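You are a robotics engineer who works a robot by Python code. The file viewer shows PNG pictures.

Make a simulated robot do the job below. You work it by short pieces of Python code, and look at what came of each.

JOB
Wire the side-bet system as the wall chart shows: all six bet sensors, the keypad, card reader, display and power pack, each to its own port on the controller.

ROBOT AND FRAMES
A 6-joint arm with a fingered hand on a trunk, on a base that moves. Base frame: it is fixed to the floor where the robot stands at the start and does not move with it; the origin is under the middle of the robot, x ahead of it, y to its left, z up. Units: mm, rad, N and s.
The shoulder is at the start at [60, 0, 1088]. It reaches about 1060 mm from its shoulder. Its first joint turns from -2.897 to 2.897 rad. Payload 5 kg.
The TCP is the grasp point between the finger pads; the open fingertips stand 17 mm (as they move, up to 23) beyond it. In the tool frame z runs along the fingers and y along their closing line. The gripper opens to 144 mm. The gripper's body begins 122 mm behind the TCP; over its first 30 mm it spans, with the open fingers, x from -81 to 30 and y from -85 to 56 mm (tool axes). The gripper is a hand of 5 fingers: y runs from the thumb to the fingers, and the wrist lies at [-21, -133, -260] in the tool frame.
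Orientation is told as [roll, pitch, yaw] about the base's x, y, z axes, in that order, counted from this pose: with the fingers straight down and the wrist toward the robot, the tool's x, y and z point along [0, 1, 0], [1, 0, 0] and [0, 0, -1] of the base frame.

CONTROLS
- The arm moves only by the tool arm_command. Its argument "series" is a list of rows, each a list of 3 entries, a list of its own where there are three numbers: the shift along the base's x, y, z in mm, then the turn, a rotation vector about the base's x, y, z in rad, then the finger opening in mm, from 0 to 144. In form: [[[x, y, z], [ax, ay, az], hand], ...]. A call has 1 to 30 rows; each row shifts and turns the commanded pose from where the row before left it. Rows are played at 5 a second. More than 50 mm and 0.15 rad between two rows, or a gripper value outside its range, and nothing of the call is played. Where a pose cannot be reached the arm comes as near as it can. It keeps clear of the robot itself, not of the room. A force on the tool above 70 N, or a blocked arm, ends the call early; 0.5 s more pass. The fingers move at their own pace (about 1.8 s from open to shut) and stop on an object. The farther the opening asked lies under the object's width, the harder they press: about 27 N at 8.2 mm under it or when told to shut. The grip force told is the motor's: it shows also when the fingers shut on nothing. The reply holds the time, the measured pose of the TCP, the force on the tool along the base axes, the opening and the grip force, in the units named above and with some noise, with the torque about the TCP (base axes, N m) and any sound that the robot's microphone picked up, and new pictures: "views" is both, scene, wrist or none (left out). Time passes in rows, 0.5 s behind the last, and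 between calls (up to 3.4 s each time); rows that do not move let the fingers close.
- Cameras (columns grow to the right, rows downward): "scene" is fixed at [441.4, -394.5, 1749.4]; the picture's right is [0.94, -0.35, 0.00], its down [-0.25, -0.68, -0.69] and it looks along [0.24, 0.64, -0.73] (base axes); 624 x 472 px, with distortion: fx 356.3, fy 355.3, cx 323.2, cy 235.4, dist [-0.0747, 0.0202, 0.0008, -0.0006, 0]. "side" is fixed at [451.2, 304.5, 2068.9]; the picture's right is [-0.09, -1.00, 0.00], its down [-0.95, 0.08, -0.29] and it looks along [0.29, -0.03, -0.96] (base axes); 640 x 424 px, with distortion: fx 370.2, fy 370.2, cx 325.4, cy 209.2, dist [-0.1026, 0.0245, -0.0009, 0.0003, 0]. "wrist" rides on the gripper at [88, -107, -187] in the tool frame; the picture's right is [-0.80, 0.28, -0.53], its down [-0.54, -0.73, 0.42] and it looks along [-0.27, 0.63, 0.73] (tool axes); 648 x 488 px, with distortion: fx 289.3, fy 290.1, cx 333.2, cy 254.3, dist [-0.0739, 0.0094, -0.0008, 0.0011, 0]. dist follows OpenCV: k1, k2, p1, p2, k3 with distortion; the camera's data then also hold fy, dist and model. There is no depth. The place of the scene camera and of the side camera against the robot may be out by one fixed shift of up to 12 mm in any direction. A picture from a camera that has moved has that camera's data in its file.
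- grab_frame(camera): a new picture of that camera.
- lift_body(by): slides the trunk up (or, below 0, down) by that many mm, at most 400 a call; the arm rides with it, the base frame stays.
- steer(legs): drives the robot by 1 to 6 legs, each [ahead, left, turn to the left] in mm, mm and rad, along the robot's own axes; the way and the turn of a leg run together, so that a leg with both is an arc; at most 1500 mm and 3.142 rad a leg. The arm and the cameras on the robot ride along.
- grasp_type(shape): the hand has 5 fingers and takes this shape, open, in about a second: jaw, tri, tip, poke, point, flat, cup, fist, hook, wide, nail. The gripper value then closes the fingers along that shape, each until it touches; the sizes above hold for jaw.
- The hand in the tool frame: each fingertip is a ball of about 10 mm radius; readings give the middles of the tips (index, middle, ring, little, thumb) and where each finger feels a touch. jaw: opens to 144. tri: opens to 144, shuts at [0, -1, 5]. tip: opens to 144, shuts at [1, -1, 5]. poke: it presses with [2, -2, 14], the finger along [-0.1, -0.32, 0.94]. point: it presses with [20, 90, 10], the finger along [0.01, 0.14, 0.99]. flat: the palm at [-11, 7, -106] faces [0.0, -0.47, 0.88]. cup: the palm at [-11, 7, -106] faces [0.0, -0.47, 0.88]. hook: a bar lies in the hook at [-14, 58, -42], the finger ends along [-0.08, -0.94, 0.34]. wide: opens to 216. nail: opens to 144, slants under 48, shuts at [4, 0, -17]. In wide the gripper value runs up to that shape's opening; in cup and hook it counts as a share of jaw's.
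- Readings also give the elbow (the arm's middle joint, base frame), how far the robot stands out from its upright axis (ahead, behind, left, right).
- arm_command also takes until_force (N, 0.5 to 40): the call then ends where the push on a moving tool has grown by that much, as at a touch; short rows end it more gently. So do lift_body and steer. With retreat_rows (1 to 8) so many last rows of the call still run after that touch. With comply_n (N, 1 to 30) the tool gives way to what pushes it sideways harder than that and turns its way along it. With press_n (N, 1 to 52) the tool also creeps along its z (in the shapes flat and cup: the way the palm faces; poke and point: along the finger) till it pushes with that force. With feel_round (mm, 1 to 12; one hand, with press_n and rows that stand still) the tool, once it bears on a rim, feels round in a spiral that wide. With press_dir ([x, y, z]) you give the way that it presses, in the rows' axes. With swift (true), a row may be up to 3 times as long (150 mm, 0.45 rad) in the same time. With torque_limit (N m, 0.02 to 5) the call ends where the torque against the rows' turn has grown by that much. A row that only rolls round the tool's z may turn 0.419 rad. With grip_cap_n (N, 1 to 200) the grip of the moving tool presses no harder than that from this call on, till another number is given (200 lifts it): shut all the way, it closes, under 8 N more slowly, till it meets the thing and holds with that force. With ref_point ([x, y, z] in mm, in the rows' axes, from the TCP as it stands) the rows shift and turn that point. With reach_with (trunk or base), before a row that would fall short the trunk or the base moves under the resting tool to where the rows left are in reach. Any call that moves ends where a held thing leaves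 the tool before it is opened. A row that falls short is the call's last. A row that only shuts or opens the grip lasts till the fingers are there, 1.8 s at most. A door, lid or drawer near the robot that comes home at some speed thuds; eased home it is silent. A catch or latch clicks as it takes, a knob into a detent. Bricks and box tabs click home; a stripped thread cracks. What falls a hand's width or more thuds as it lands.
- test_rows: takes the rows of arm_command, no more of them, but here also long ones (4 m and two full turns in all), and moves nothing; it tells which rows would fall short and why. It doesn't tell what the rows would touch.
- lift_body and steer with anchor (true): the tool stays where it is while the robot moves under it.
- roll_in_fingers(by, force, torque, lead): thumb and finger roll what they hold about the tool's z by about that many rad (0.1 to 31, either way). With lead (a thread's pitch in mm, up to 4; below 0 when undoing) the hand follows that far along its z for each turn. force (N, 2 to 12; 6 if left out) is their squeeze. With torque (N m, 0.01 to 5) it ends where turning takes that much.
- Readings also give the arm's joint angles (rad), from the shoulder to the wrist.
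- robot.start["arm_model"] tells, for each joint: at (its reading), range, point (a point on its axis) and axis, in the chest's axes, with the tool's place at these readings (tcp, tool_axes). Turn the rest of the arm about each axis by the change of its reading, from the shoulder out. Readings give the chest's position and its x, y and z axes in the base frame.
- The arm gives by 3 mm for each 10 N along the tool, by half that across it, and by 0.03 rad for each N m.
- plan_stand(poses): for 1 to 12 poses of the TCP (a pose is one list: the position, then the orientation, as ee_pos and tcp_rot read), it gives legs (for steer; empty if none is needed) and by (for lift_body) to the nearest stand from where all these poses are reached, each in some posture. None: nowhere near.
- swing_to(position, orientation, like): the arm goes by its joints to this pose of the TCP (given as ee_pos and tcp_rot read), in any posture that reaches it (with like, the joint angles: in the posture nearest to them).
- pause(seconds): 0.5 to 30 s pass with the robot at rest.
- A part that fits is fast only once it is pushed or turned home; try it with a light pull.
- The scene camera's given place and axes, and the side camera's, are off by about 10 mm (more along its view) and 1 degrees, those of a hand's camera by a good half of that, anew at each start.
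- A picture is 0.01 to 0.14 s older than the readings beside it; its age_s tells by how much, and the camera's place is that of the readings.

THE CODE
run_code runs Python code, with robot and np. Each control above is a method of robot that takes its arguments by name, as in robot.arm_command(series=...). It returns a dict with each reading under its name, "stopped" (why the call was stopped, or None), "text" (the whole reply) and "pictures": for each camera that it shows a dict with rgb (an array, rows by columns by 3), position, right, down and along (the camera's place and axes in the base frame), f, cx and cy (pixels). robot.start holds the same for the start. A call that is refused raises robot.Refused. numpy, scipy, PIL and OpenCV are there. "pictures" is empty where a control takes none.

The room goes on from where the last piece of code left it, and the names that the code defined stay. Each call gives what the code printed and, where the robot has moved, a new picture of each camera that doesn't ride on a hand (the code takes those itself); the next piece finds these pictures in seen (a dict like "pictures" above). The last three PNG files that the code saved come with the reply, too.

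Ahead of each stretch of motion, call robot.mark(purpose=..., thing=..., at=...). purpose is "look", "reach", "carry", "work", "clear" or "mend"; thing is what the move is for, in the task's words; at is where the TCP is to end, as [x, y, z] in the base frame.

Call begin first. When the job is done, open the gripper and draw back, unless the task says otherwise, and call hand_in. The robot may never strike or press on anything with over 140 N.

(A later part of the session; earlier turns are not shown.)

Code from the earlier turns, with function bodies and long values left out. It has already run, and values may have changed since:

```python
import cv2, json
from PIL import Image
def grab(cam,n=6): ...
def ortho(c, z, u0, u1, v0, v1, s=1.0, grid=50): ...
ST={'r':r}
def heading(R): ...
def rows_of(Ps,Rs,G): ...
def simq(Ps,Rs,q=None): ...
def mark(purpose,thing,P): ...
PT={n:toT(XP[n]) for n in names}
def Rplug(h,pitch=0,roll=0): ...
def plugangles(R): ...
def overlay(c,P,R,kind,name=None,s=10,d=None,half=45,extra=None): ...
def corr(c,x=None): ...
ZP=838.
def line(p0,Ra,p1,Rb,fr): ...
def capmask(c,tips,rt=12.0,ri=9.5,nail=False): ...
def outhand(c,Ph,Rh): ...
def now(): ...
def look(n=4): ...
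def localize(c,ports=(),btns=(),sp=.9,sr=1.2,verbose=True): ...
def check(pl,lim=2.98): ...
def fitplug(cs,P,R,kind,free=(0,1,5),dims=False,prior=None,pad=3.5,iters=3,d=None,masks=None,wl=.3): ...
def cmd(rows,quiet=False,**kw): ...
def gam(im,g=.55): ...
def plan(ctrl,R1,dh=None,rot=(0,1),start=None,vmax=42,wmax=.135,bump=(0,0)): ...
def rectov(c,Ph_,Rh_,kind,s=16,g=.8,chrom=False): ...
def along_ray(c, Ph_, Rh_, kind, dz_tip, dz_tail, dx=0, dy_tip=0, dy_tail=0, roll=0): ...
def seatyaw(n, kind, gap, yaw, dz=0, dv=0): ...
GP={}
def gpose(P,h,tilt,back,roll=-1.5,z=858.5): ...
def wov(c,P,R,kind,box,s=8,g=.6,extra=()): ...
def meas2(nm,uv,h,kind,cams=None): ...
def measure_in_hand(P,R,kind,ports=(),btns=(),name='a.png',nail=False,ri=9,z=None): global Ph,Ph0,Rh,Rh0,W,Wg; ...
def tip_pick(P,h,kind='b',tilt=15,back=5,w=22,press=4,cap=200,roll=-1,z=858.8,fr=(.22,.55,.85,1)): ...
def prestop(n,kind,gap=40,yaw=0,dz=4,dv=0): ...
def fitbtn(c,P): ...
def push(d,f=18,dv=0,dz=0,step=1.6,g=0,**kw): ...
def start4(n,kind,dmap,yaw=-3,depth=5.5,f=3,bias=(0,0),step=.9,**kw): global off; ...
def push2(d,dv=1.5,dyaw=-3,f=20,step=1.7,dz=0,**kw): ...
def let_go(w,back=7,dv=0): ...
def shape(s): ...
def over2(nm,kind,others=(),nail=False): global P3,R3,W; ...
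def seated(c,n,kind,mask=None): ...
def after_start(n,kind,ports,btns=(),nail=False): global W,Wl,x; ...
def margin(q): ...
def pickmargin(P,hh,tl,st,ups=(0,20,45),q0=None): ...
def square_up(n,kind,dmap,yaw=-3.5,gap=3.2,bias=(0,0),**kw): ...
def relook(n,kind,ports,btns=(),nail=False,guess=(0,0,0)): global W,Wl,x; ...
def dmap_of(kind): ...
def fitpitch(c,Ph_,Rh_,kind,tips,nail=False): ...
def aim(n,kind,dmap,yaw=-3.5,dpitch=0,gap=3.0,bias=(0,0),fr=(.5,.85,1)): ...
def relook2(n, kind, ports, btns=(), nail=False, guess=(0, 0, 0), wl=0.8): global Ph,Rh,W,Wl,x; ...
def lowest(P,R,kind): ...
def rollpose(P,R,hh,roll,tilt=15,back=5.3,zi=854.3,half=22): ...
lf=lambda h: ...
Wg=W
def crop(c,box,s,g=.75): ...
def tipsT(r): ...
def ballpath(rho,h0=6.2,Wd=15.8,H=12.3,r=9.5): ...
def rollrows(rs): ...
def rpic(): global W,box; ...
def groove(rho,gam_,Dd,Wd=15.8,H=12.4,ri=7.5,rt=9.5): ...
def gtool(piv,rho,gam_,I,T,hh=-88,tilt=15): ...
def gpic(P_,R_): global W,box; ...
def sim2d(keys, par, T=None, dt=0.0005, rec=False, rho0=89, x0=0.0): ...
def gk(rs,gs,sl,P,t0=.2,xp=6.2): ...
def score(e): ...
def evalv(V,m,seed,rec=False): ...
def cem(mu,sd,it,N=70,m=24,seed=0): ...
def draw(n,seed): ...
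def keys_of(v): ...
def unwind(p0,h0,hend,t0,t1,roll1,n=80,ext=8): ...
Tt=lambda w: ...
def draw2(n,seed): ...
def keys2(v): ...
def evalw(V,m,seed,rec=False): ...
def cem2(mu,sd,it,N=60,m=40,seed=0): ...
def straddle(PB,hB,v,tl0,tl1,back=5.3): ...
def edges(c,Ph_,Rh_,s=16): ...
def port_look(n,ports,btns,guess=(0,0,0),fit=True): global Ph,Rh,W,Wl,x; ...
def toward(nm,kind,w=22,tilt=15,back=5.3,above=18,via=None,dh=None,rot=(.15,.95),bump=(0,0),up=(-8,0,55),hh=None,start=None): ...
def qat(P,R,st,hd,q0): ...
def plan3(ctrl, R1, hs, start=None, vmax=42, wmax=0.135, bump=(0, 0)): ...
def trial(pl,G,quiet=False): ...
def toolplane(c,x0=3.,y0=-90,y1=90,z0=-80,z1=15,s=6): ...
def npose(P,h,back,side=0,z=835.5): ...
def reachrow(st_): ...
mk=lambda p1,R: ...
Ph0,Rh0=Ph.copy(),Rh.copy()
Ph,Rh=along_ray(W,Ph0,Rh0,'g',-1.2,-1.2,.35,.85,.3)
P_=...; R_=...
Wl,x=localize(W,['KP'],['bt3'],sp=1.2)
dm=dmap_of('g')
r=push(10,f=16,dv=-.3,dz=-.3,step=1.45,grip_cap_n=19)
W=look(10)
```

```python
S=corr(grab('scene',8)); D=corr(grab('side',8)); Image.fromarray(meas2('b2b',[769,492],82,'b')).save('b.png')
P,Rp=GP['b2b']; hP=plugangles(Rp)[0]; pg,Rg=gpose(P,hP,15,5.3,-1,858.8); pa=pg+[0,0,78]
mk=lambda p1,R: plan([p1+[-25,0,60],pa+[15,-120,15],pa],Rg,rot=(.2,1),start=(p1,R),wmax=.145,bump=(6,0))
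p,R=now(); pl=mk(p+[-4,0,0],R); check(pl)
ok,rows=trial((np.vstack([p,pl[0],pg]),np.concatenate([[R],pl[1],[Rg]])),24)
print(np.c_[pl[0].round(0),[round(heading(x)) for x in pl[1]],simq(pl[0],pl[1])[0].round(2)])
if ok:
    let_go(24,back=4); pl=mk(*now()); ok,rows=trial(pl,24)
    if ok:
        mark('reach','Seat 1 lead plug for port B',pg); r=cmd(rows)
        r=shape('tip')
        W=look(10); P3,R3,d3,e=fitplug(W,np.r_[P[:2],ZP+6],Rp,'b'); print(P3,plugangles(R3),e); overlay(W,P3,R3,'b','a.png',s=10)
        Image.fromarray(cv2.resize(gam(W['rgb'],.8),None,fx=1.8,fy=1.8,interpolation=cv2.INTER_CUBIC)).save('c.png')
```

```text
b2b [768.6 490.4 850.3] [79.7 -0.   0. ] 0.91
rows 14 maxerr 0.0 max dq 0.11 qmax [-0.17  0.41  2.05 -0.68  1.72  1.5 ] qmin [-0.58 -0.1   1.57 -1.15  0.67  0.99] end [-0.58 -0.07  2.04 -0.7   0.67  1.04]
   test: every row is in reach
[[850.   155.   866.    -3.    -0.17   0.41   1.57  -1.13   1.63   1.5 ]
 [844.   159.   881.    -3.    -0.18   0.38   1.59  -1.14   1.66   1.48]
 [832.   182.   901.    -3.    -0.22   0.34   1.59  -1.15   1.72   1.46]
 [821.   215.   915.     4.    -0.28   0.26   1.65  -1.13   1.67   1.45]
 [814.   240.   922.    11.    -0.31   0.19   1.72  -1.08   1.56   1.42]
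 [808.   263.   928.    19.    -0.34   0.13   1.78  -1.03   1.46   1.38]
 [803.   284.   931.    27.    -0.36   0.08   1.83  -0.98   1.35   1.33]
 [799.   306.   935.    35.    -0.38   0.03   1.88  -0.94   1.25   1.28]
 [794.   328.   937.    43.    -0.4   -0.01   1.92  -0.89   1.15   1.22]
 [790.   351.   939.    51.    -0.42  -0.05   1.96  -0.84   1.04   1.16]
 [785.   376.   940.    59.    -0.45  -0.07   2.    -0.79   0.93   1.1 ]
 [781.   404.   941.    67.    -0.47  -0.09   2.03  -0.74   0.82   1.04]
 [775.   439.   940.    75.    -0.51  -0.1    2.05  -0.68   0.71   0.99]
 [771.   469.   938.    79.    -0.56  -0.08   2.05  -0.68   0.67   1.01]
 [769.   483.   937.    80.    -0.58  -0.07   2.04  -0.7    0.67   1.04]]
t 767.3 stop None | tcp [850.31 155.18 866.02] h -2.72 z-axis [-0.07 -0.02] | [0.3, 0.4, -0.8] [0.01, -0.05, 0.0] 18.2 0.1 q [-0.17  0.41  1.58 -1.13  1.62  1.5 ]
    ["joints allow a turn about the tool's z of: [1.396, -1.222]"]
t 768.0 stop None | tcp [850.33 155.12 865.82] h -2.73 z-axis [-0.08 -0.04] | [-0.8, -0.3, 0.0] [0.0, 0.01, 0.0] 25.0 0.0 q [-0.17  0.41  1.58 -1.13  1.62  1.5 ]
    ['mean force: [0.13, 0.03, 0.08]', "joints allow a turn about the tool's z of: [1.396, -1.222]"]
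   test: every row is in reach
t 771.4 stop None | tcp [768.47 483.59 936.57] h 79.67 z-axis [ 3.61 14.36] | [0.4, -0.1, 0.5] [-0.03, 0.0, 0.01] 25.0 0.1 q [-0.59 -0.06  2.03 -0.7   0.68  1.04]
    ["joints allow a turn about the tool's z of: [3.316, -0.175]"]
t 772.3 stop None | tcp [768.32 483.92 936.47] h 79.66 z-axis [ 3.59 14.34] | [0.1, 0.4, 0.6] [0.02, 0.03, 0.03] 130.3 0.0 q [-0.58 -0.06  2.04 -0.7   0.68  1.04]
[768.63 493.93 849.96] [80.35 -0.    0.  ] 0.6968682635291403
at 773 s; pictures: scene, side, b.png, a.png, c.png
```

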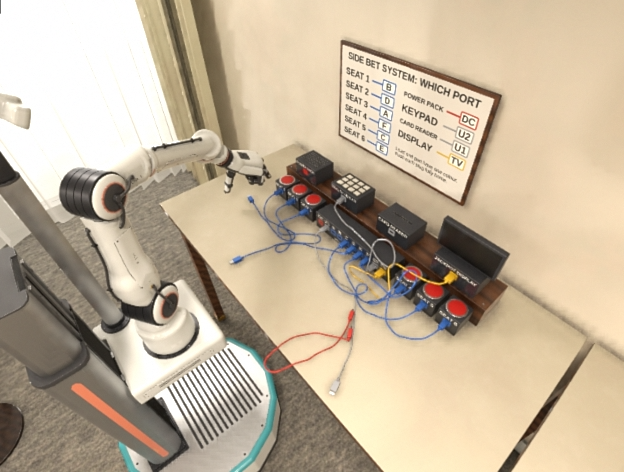

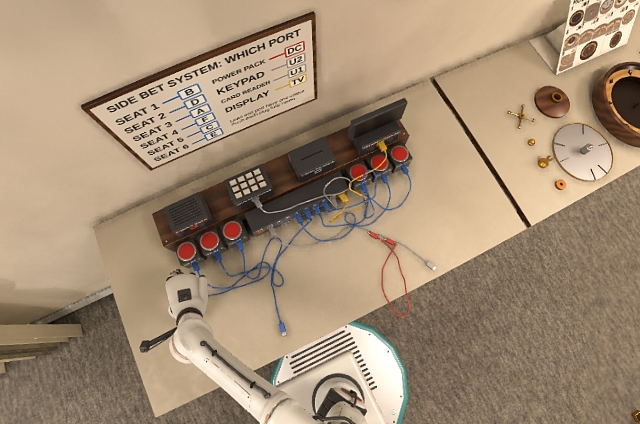

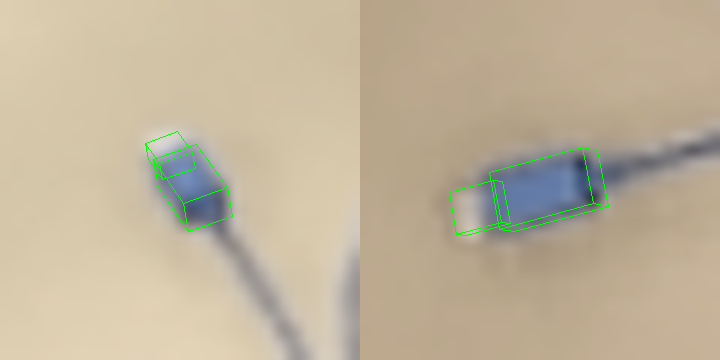

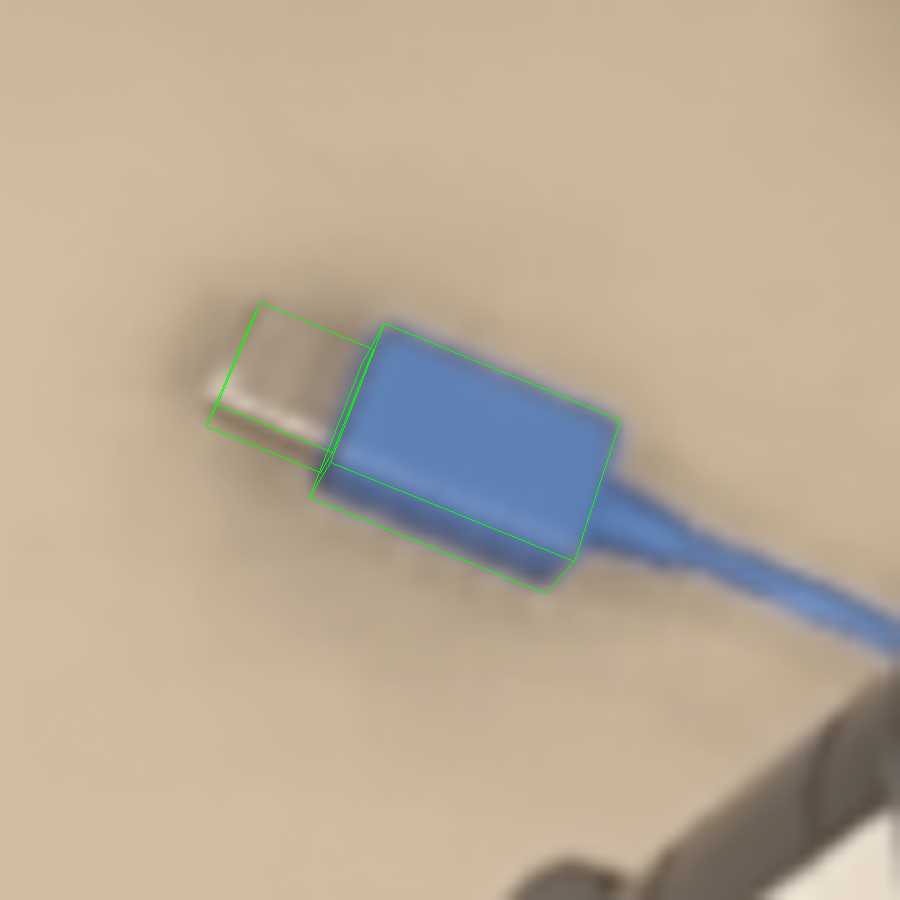

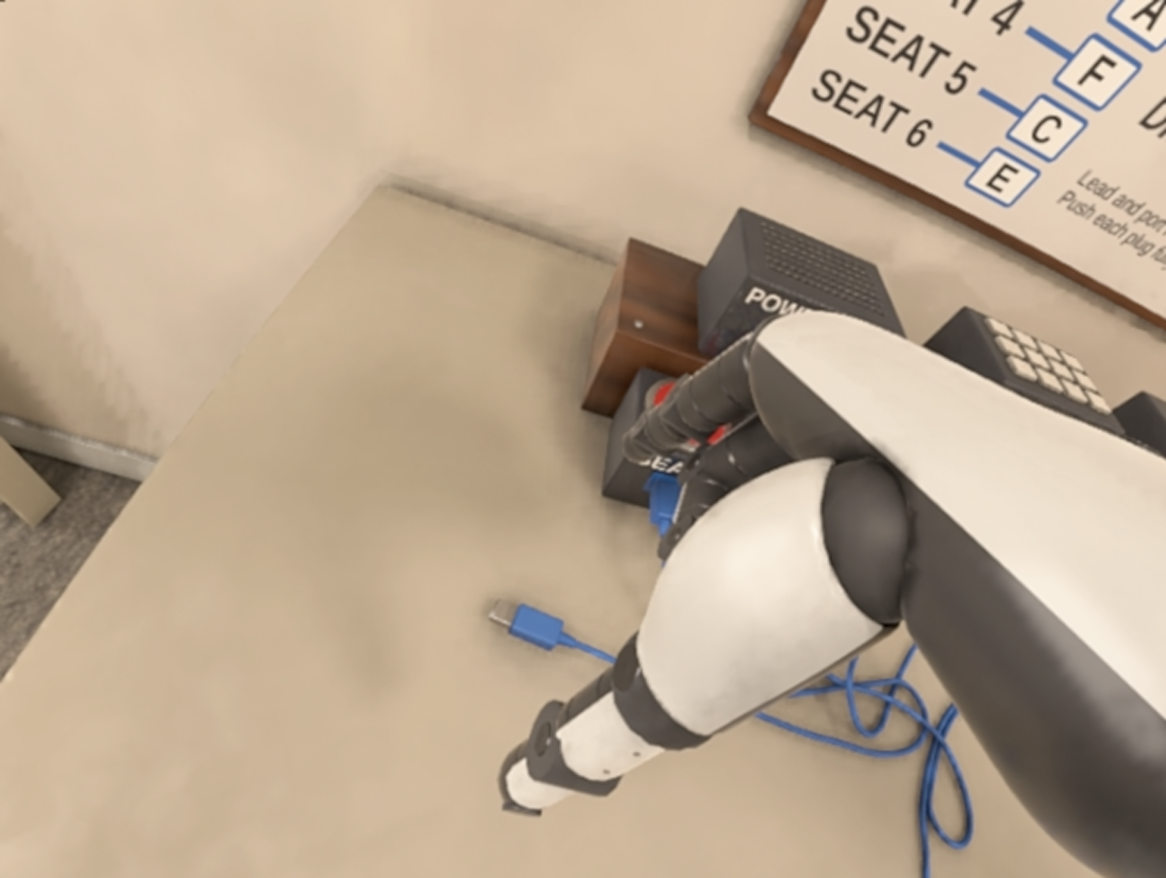

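```python
GP['b2b']=(P3.copy(),R3.copy()); hP=plugangles(R3)[0]; pg,Rg=gpose(P3,hP,15,6.4,-1,858.8); p,R=now()
fr=np.array([.04,.12,.25,.42,.6,.76,.88,.96,1]); Ps,Rs,_=line(p,R,pg+[0,0,16],Rg,list(fr))
mark('reach','Seat 1 lead plug for port B',pg)
r=cmd(rows_of(Ps,Rs,[21]*len(Ps))); over2('b2b','b')
if np.linalg.norm(P3[:2]-GP['b2b'][0][:2])<2.5:
    hP=plugangles(R3)[0]; r=tip_pick(P3,hP,back=6.4,w=21)
    measure_in_hand(P3,R3,'b'); print(ST['r']['touch'],ST['r']['grip_force'],ST['r']['gripper_width']); print({k:[int(x) for x in v] for k,v in edges(W,Ph,Rh).items()})
```

```text
t 774.8 stop None | tcp [769.   485.39 874.91] h 80.30 z-axis [ 3.45 14.41] | [0.3, 0.0, 0.4] [0.02, 0.01, 0.02] 23.7 8.9 q [-0.58  0.    2.12 -0.81  0.52  1.24]
    ["joints allow a turn about the tool's z of: [3.316, -0.175]"]
over [769.89 494.64 849.96] [79.41 -0.    0.  ] 0.69
t 776.0 stop None | tcp [770.05 486.07 858.8 ] h 79.46 z-axis [ 3.72 14.41] | [0.6, -0.5, -0.3] [0.01, 0.0, -0.03] 21.8 0.0 q [-0.59  0.03  2.14 -0.88  0.48  1.35]
    ["joints allow a turn about the tool's z of: [3.316, -0.175]"]
t 777.7 stop None | tcp [770.25 486.1  857.16] h 79.48 z-axis [ 3.72 14.44] | [0.4, 0.1, 4.4] [-0.03, 0.06, 0.02] 11.7 27.1 q [-0.58  0.03  2.14 -0.88  0.48  1.35]
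    ['mean force: [-0.75, -0.24, 2.59]', 'touch: [[1.3, 7.1, 5.1], -, -, -, [-0.8, -10.1, 5.3]]', "joints allow a turn about the tool's z of: [3.316, -0.175]"]
[1.0, 13.9, 5.0] [0.7, -17.0, 4.1] [ 0.4 -0.1  4.4] true [770.52 486.06 857.91] read [770.43 486.25 857.5 ]
plug [771.22 493.95 849.96] [83. -0.  0.] 1.0 Ph [ 5.53 -0.92  9.72] yaw in hand 3.5
[[1.3, 7.1, 5.1], None, None, None, [-0.8, -10.1, 5.3]] 27.1 11.7
{'front': [266, 264, 265, 273, 272, 277, 279, 281], 'left': [194, 194, 193], 'right': [528, 526, 525, 523]}
at 778 s; pictures: scene, side, c.png, a.png
```

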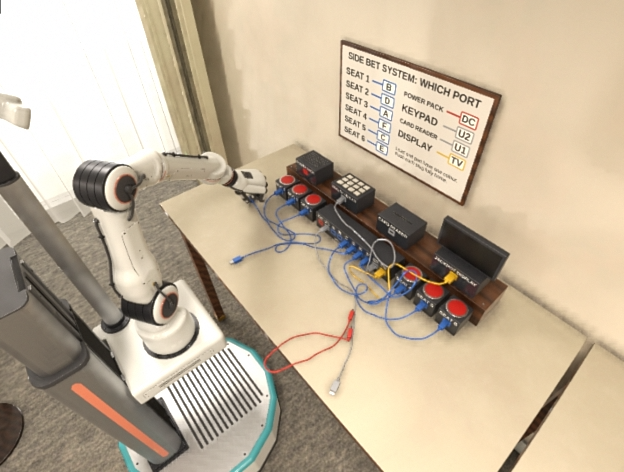

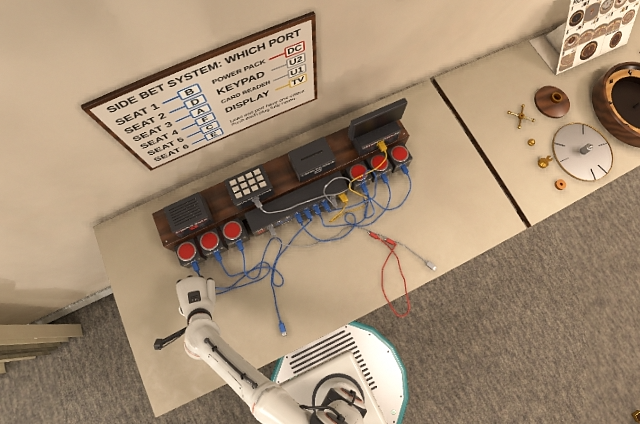

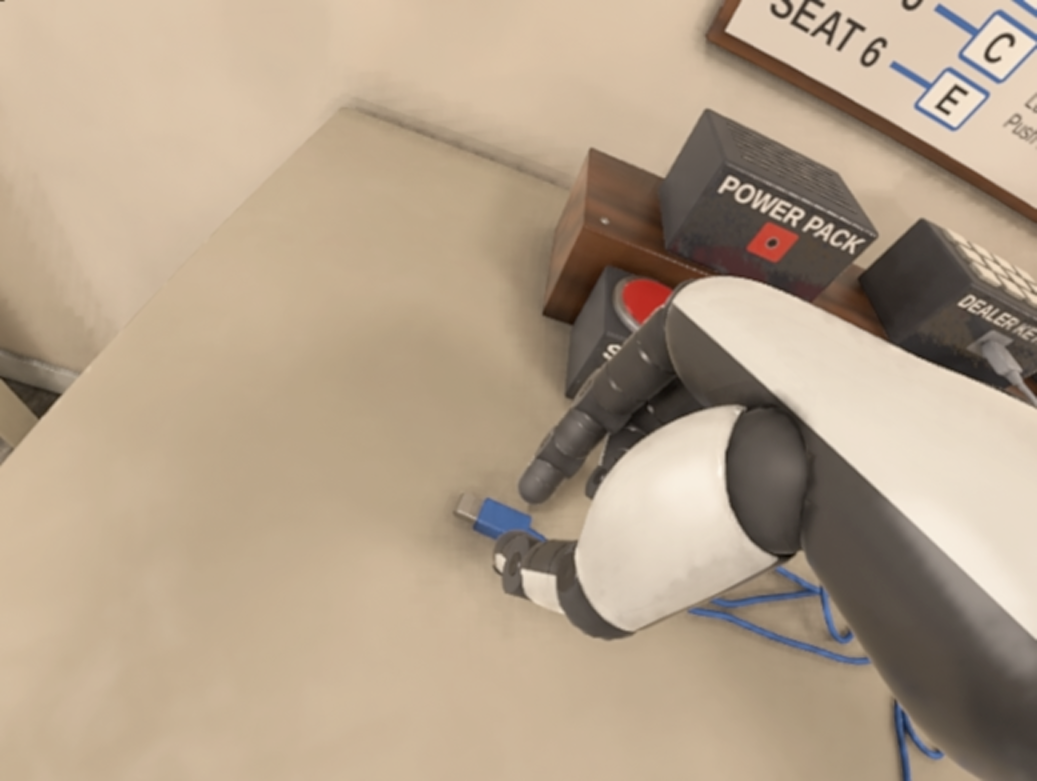

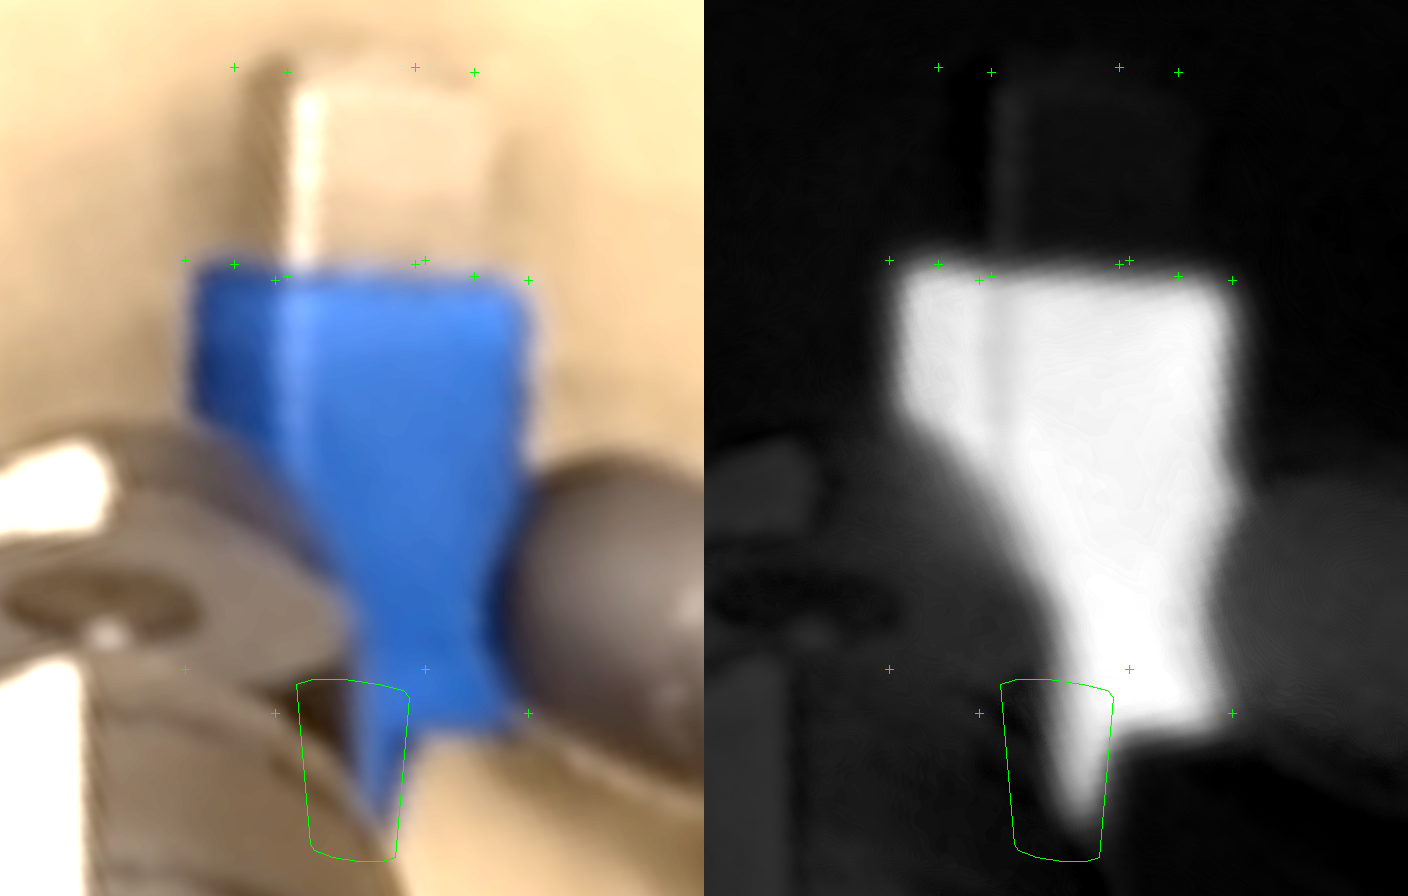

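```python
pt,Rt=prestop('B','b',gap=11,yaw=-3,dz=.5,dv=1); p,R=now(); print(pt,heading(Rt))
ctrl=[p+[-4,-4,50],np.array([705,420,990.]),np.array([680,260,1040.]),np.array([705,90,1000.]),pt+[-65,0,30],pt+[-25,0,2],pt]
pl=plan3(ctrl,Rt,[(0,heading(R)),(.08,heading(R)-1),(.4,35),(.75,heading(Rt)+1),(1,heading(Rt))],wmax=.13,bump=(5,0)); check(pl); ok,rows=trial(pl,0)
print(np.c_[pl[0].round(0),[round(heading(x)) for x in pl[1]],simq(pl[0],pl[1])[0].round(2)])
if ok:
    mark('carry','Seat 1 lead plug to port B',pt); r=cmd(rows)
    port_look('B',['CR'],[],guess=(.3,0,-2))
    Image.fromarray(cv2.resize(gam(W['rgb'],.8),None,fx=1.8,fy=1.8,interpolation=cv2.INTER_CUBIC)).save('c.png')
    S=corr(grab('scene',6)); D=corr(grab('side',6))
    Image.fromarray(np.vstack([gam(ortho(c,ZP+5,470,900,-400,640,1.2),.8) for c in (S,D)])).save('b.png')
```

```text
[827.06  91.63 886.88] -6.454055347187863
rows 17 maxerr 0.0 max dq 0.14 qmax [-0.09  0.18  2.15 -0.79  1.41  1.87] qmin [-0.59 -0.35  1.89 -1.17  0.48  1.2 ] end [-0.09  0.18  1.89 -1.17  1.32  1.87]
   test: every row is in reach
[[770.   486.   857.    79.    -0.58   0.03   2.14  -0.88   0.48   1.35]
 [767.   483.   873.    79.    -0.59   0.01   2.13  -0.85   0.52   1.3 ]
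 [757.   468.   899.    77.    -0.58  -0.07   2.14  -0.79   0.59   1.21]
 [744.   442.   926.    71.    -0.57  -0.15   2.14  -0.79   0.73   1.2 ]
 [734.   415.   945.    64.    -0.56  -0.21   2.14  -0.82   0.87   1.22]
 [727.   387.   959.    57.    -0.55  -0.25   2.14  -0.85   0.98   1.26]
 [721.   358.   970.    49.    -0.52  -0.29   2.14  -0.89   1.08   1.29]
 [716.   326.   979.    42.    -0.48  -0.32   2.14  -0.92   1.17   1.33]
 [714.   288.   984.    35.    -0.42  -0.34   2.15  -0.95   1.23   1.35]
 [714.   250.   986.    28.    -0.36  -0.35   2.15  -0.97   1.27   1.39]
 [717.   217.   983.    21.    -0.3   -0.33   2.15  -1.01   1.31   1.45]
 [723.   188.   977.    14.    -0.26  -0.29   2.14  -1.06   1.35   1.53]
 [731.   161.   968.     7.    -0.22  -0.23   2.11  -1.1    1.38   1.61]
 [742.   135.   954.     1.    -0.19  -0.15   2.08  -1.14   1.41   1.7 ]
 [762.   110.   933.    -5.    -0.14  -0.04   2.03  -1.17   1.41   1.79]
 [789.    95.   907.    -6.    -0.1    0.06   1.98  -1.17   1.35   1.84]
 [814.    92.   891.    -6.    -0.09   0.14   1.93  -1.17   1.32   1.87]
 [827.    92.   887.    -6.    -0.09   0.18   1.89  -1.17   1.32   1.87]]
t 781.6 stop None | tcp [827.05  91.58 886.66] h -6.46 z-axis [14.78 -2.64] | [0.4, 0.3, -0.8] [-0.03, -0.04, -0.01] 11.6 12.4 q [-0.08  0.18  1.89 -1.16  1.32  1.86]
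    ['touch: [[2.2, 6.7, 5.2], -, -, -, [1.2, -8.8, 3.7]]', "joints allow a turn about the tool's z of: [2.269, -1.222]"]
loc [-0.61 -0.27  0.2  -0.01 -0.07 -0.12] {'CR': [0.1, -0.0]}
refit [ 0.52 -0.6   0.  ] [-3.4 -0.   0. ] 1.93
Ph [ 6.07 -0.35  9.87] tip-port [-11.26  -1.49   0.42] [-6.4  0.1  0.1] hand -6.5 [1.8, 13.9, 5.4] [1.5, -17.6, 4.2] dmap [-0.61 -0.27  0.2 ]
{'front': [269, 268, 269, 276, 277, 279, 280, 283], 'left': [195, 193, 193], 'right': [520, 514, 511, 507]} 12.4 [[2.2, 6.7, 5.2], None, None, None, [1.2, -8.8, 3.7]]
at 782 s; pictures: scene, side, a.png, c.png, b.png
```

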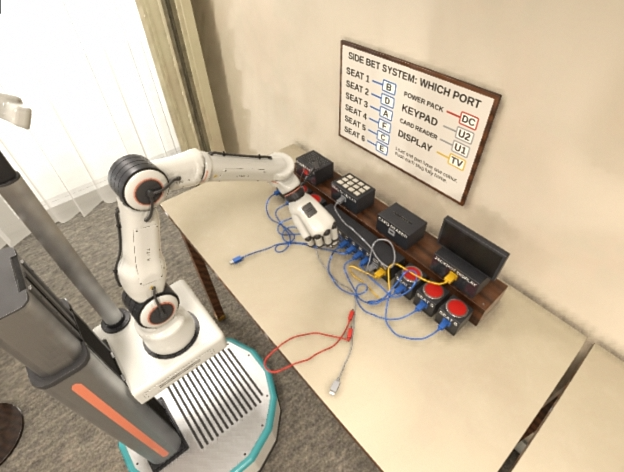

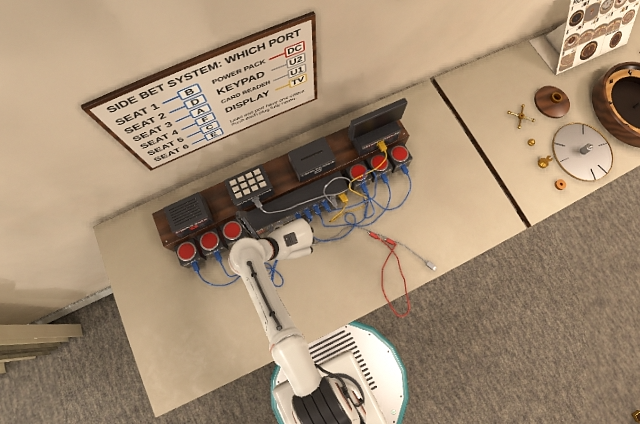

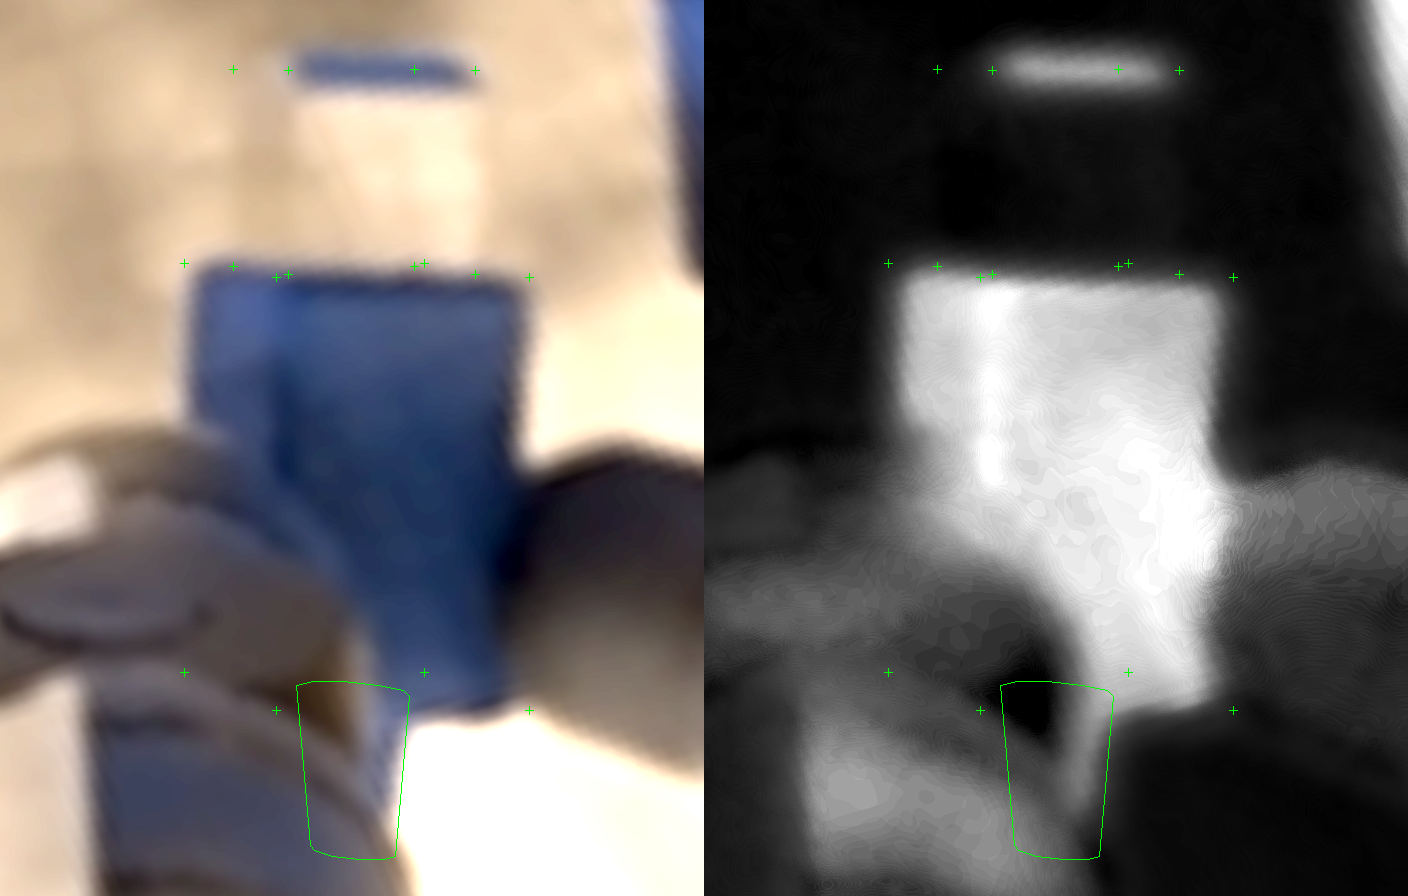

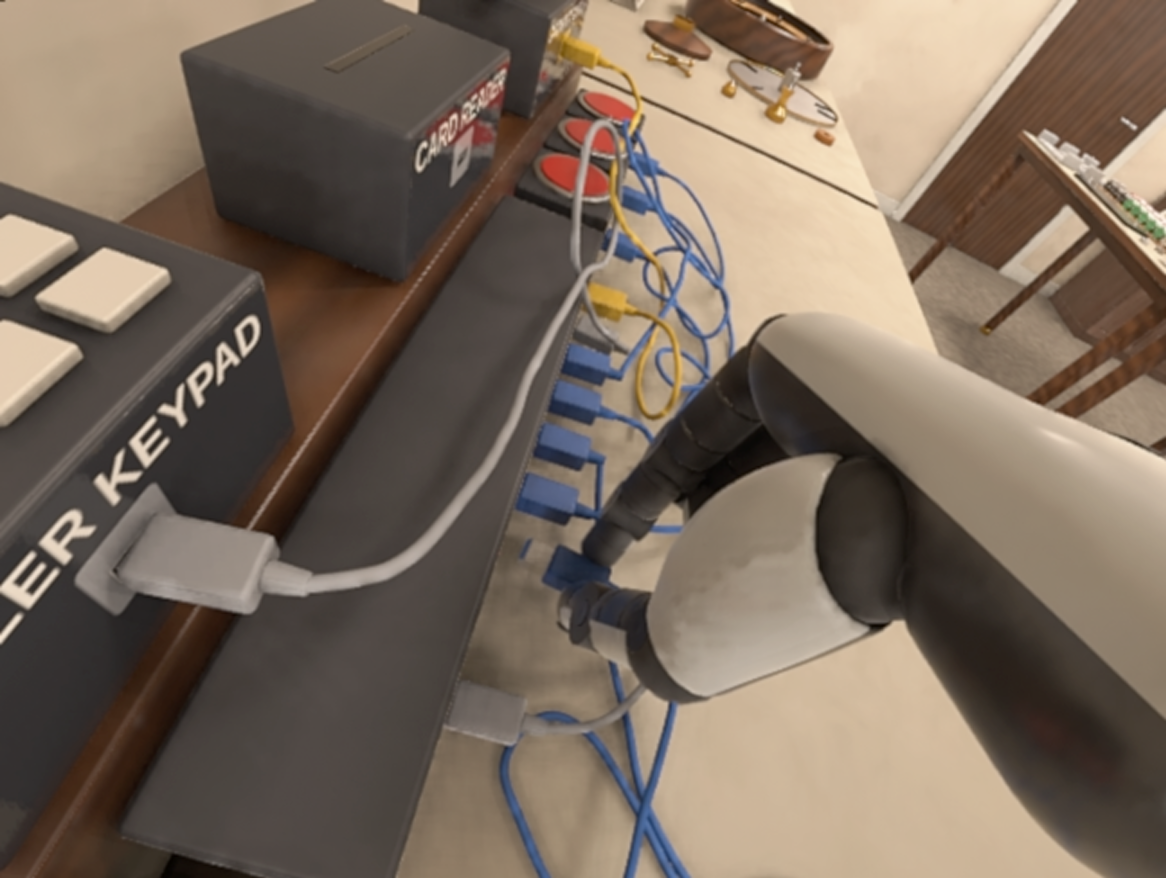

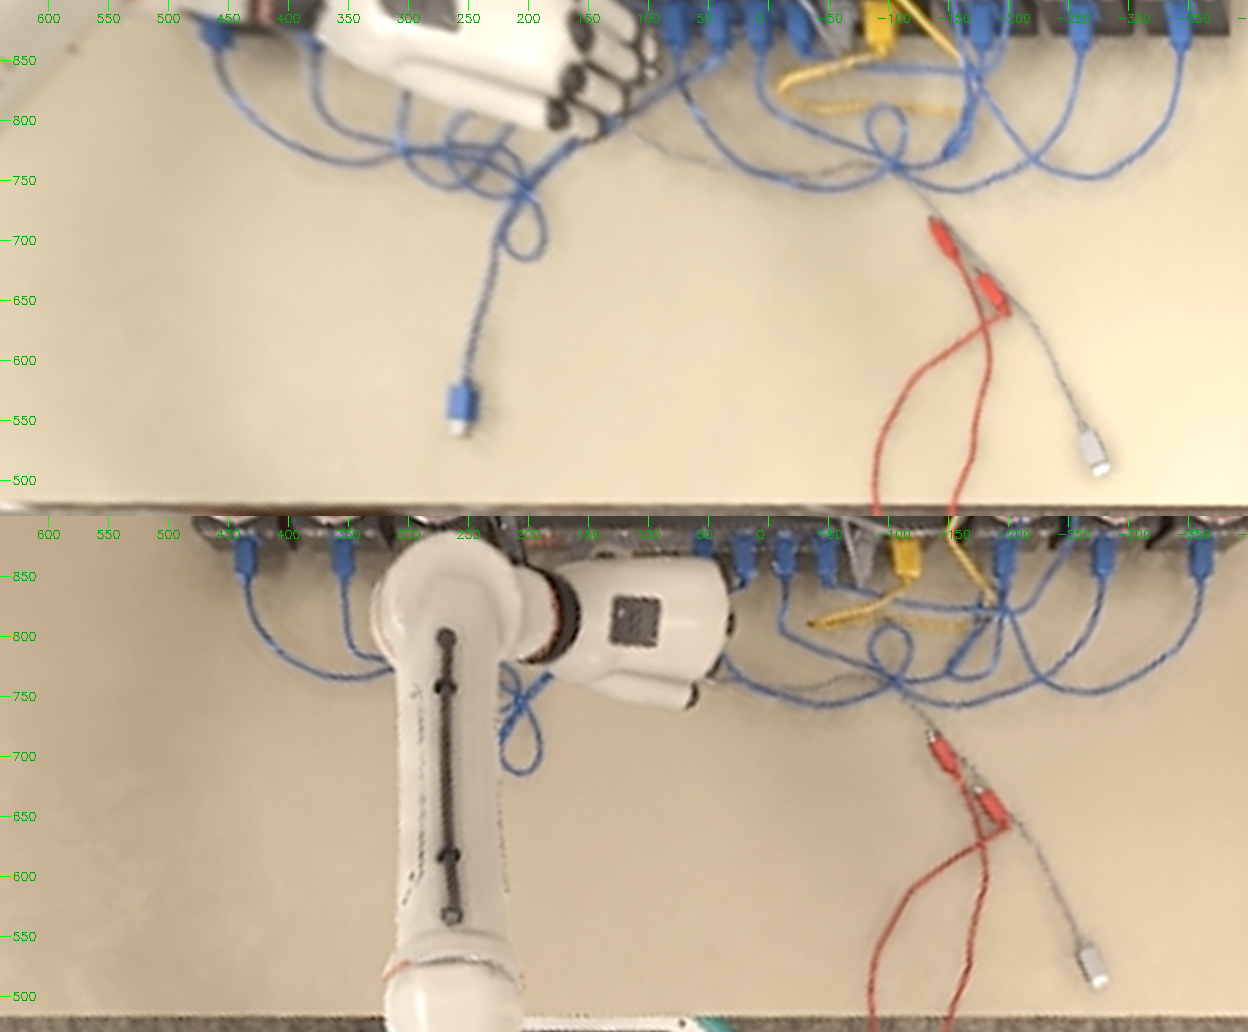

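```python
Ph,Rh=along_ray(W,Ph,Rh,'b',0,0,0,-.05,.45)
mark('carry','Seat 1 lead plug to port B',now()[0]+[8,1,0])
r=cmd(aim('B','b',dmap_of('b'),yaw=-5,gap=3.5,bias=(.2,-.2)))
port_look('B',['CR'],[],fit=False); print(r['fingertips'][0],r['fingertips'][4])
for n_,k_,dp in (('C','b',-11),('D','b',-11),('U1','g',-9)):
    P_,R_,d_,e_=fitplug(Wl,seatyaw(n_,k_,dp,0),Rplug(0),k_,iters=2,masks=[capmask(Wl,ST['r']['fingertips'])]); print(n_,(P_-seatyaw(n_,k_,dp,0)).round(2),plugangles(R_).round(1),e_)
```

```text
move tip [ 7.77  1.89 -0.62] turn [0. 0. 2.]
t 782.8 stop None | tcp [834.69  92.34 886.01] h -4.47 z-axis [14.83 -2.11] | [0.0, -0.7, -0.9] [0.03, -0.02, 0.01] 11.8 12.1 q [-0.08  0.18  1.88 -1.16  1.29  1.85]
    ['touch: [[1.7, 8.0, 4.6], -, -, -, [2.1, -8.3, 3.9]]', "joints allow a turn about the tool's z of: [2.269, -1.222]"]
loc [-0.69 -0.27  0.19 -0.01 -0.07 -0.12] {'CR': [0.5, -0.1]}
tip-port [-3.64  0.53 -0.22] [-5.1 -0.   0.1] [-0.69 -0.27  0.2 ]
{'front': [260, 261, 264, 270, 270, 271, 273, 276], 'left': [194, 192, 197], 'right': [519, 516, 515, 511]} 12.1 [[1.7, 8.0, 4.6], None, None, None, [2.1, -8.3, 3.9]]
[1.9, 14.7, 5.5] [1.5, -17.6, 4.2]
C [-0.08  0.31  0.  ] [ 2.7 -0.   0. ] 1.0535100460775846
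D [ 0.02 -0.51  0.  ] [ 2.8 -0.   0. ] 1.1224448042601674
U1 [-0.25  0.91  0.  ] [-1.6 -0.   0. ] 3.7234981876272397
at 783 s; pictures: scene, side, a.png
```

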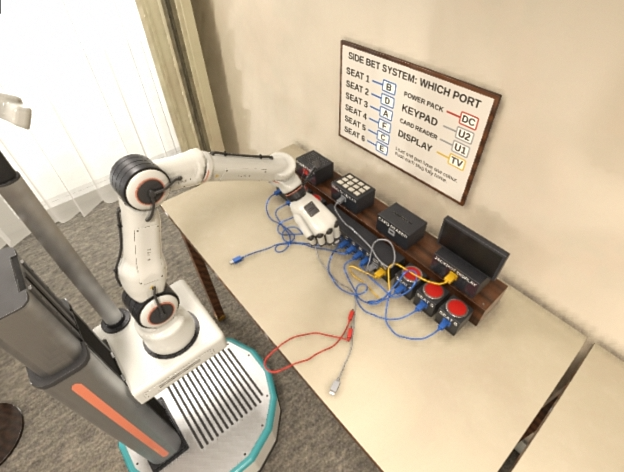

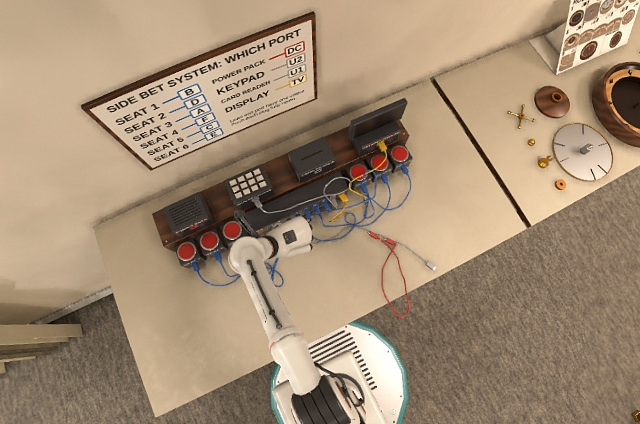

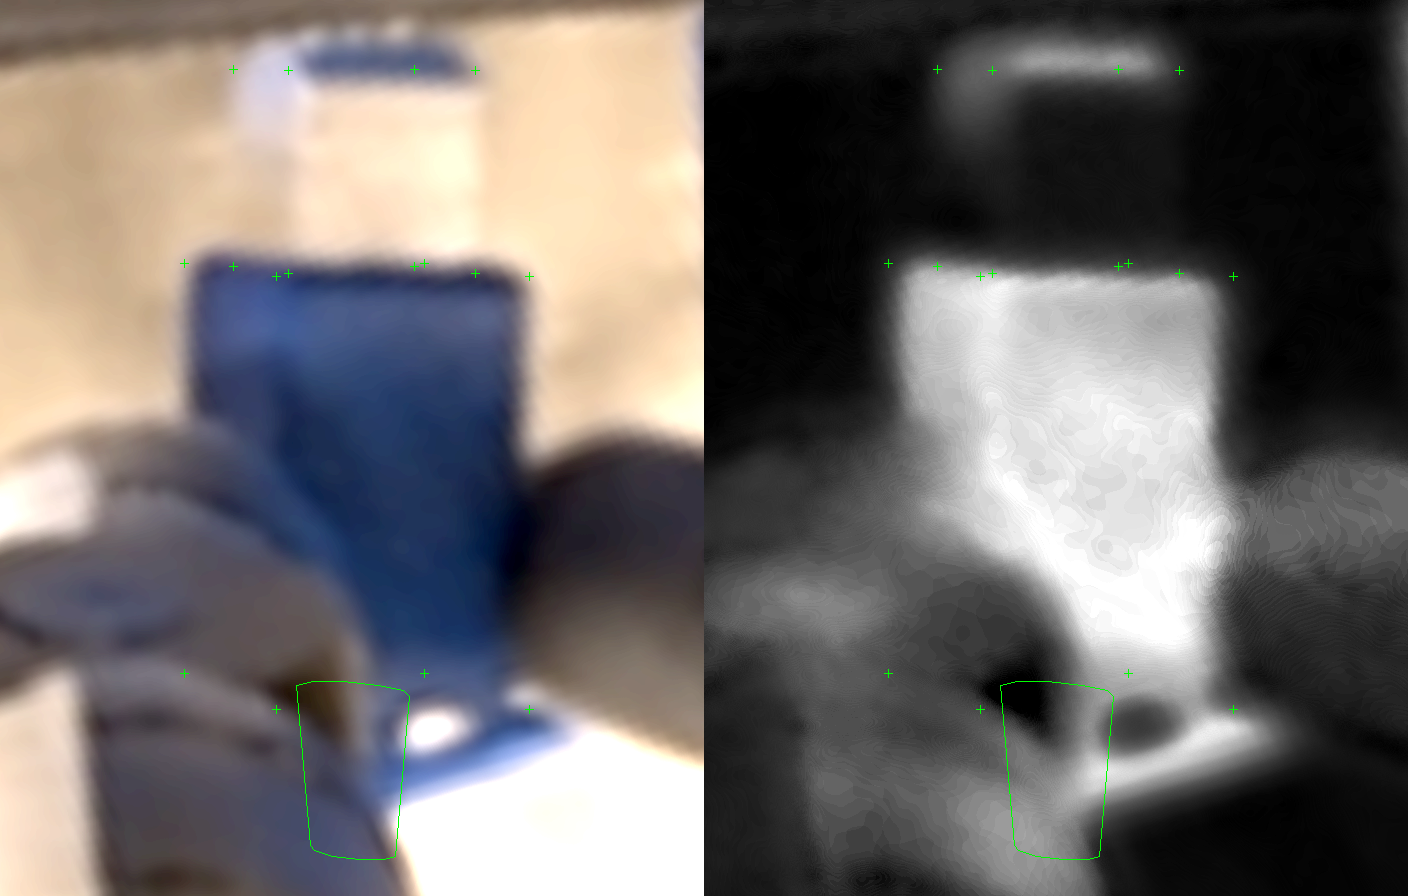

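```python
Ph,Rh=along_ray(W,Ph,Rh,'b',0,0,.4,-.15,0); dm=dmap_of('b')
mark('work','Seat 1 lead plug into port B',now()[0]+[10,0,0])
r=start4('B','b',dm,yaw=-5,depth=6,f=3.3,bias=(.35,-.25),grip_cap_n=15)
after_start('B','b',['CR'],[]); print(r['touch'])
```

```text
tip-port [-3.3  0.3 -0.2] yaw -5.3 first step [ 0.25  0.14 -0.03]
t 785.5 stop stopped in row 11: the force on the tool changed by as much as was asked; the commanded pose now lies on the row's line, as far along as the tool got | tcp [841.26  91.75 885.87] h -4.17 z-axis [14.84 -2.02] | [-0.4, -1.1, 0.5] [0.0, 0.05, 0.0] 13.8 10.1 q [-0.08  0.2   1.86 -1.16  1.29  1.84]
    ['touch: [[2.1, 7.3, 5.2], -, -, -, [0.8, -8.9, 4.0]]', "joints allow a turn about the tool's z of: [2.443, -1.222]", "stopped in row 11: the force on the tool changed by as much as was asked; the commanded pose now lies on the row's line, as far along as the tool got"]
   rows 12 force [-0.8 -0.9  0.5] tip-port [ 3.4 -0.4 -0.4] [1.0, 14.0, 4.7] [1.2, -17.4, 3.9]
loc [-0.19 -0.19  0.3  -0.03 -0.05 -0.05] {'CR': [0.2, -0.2]}
[[2.1, 7.3, 5.2], None, None, None, [0.8, -8.9, 4.0]]
at 786 s; pictures: scene, side, c.png
```

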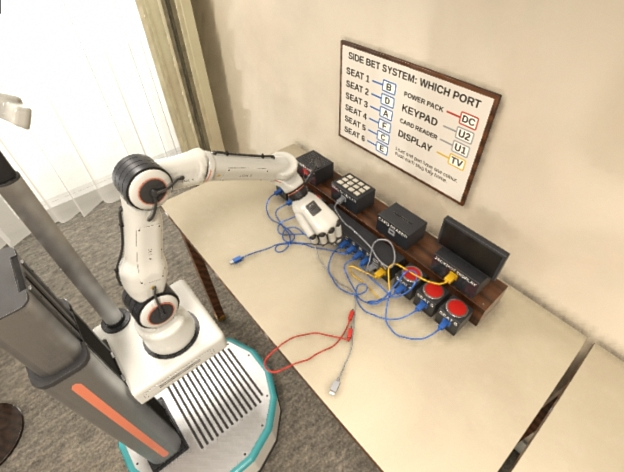

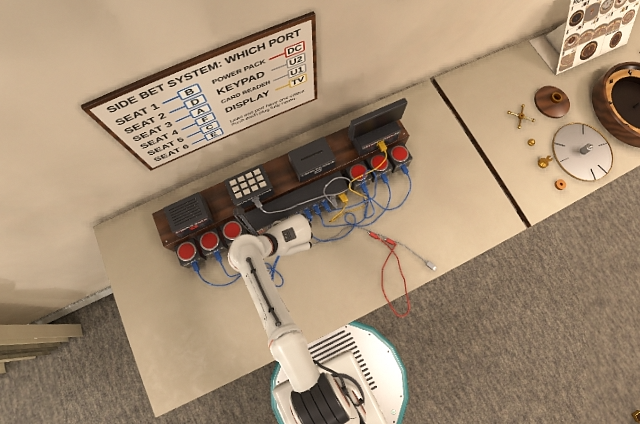

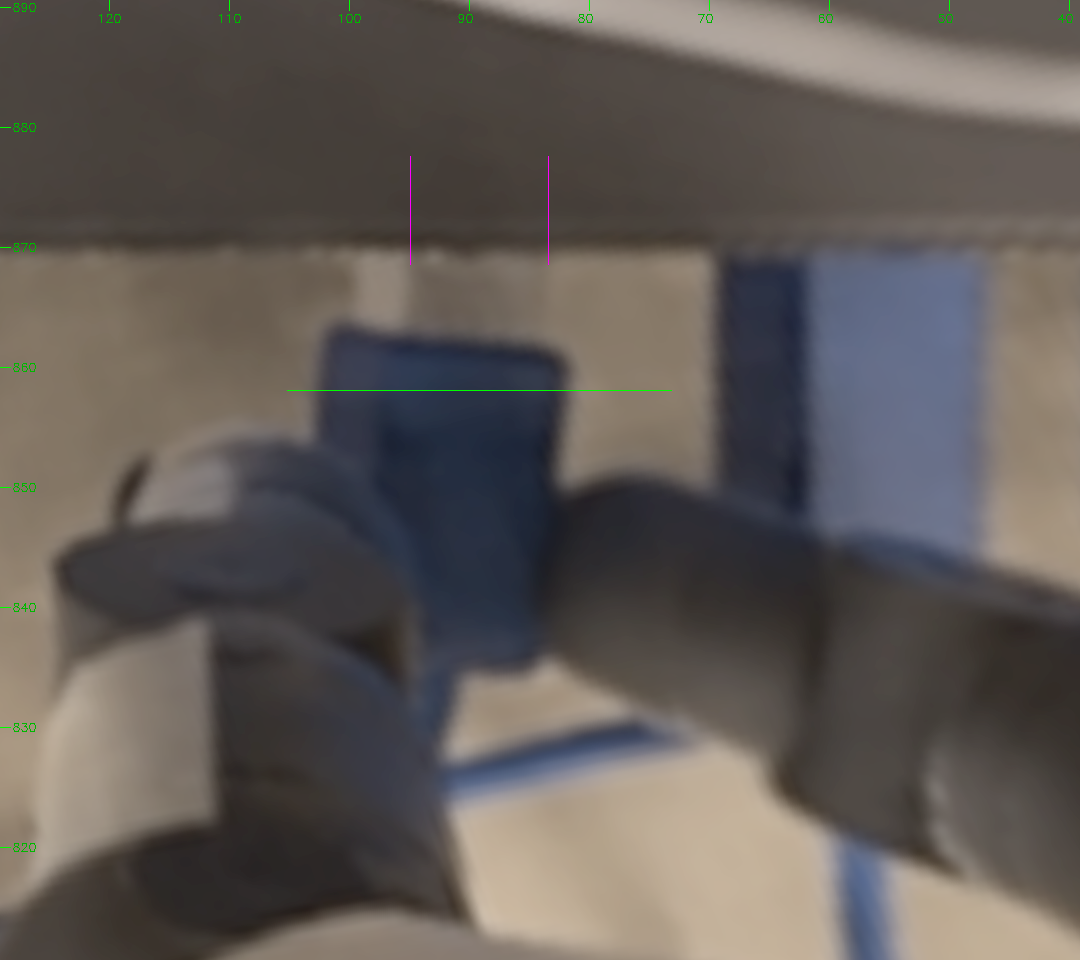

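```python
mark('work','Seat 1 lead plug into port B',now()[0]+[12,0,0])
r=push2(14.5,dv=0,dyaw=-.8,dz=-.1,grip_cap_n=22)
after_start('B','b',['CR'],[])
```

```text
t 787.9 stop None | tcp [855.24  91.48 885.65] h -4.98 z-axis [14.76 -2.24] | [-8.5, -6.1, 2.0] [-0.05, 0.02, 0.0] 12.8 21.9 q [-0.08  0.24  1.81 -1.16  1.32  1.83]
    ['touch: [[0.8, 9.0, 5.4], -, -, -, [-1.5, -6.9, 3.9]]', "joints allow a turn about the tool's z of: [2.269, -1.222]", 'heard: snap']
   force [-10.1  -2.6   2. ] [0.7, 14.9, 6.2] [-1.8, -15.4, 2.5] SNAP
loc [-0.45  0.09 -0.37  0.05  0.   -0.05] {'CR': [0.2, 0.3]}
at 788 s; pictures: scene, side, c.png
```

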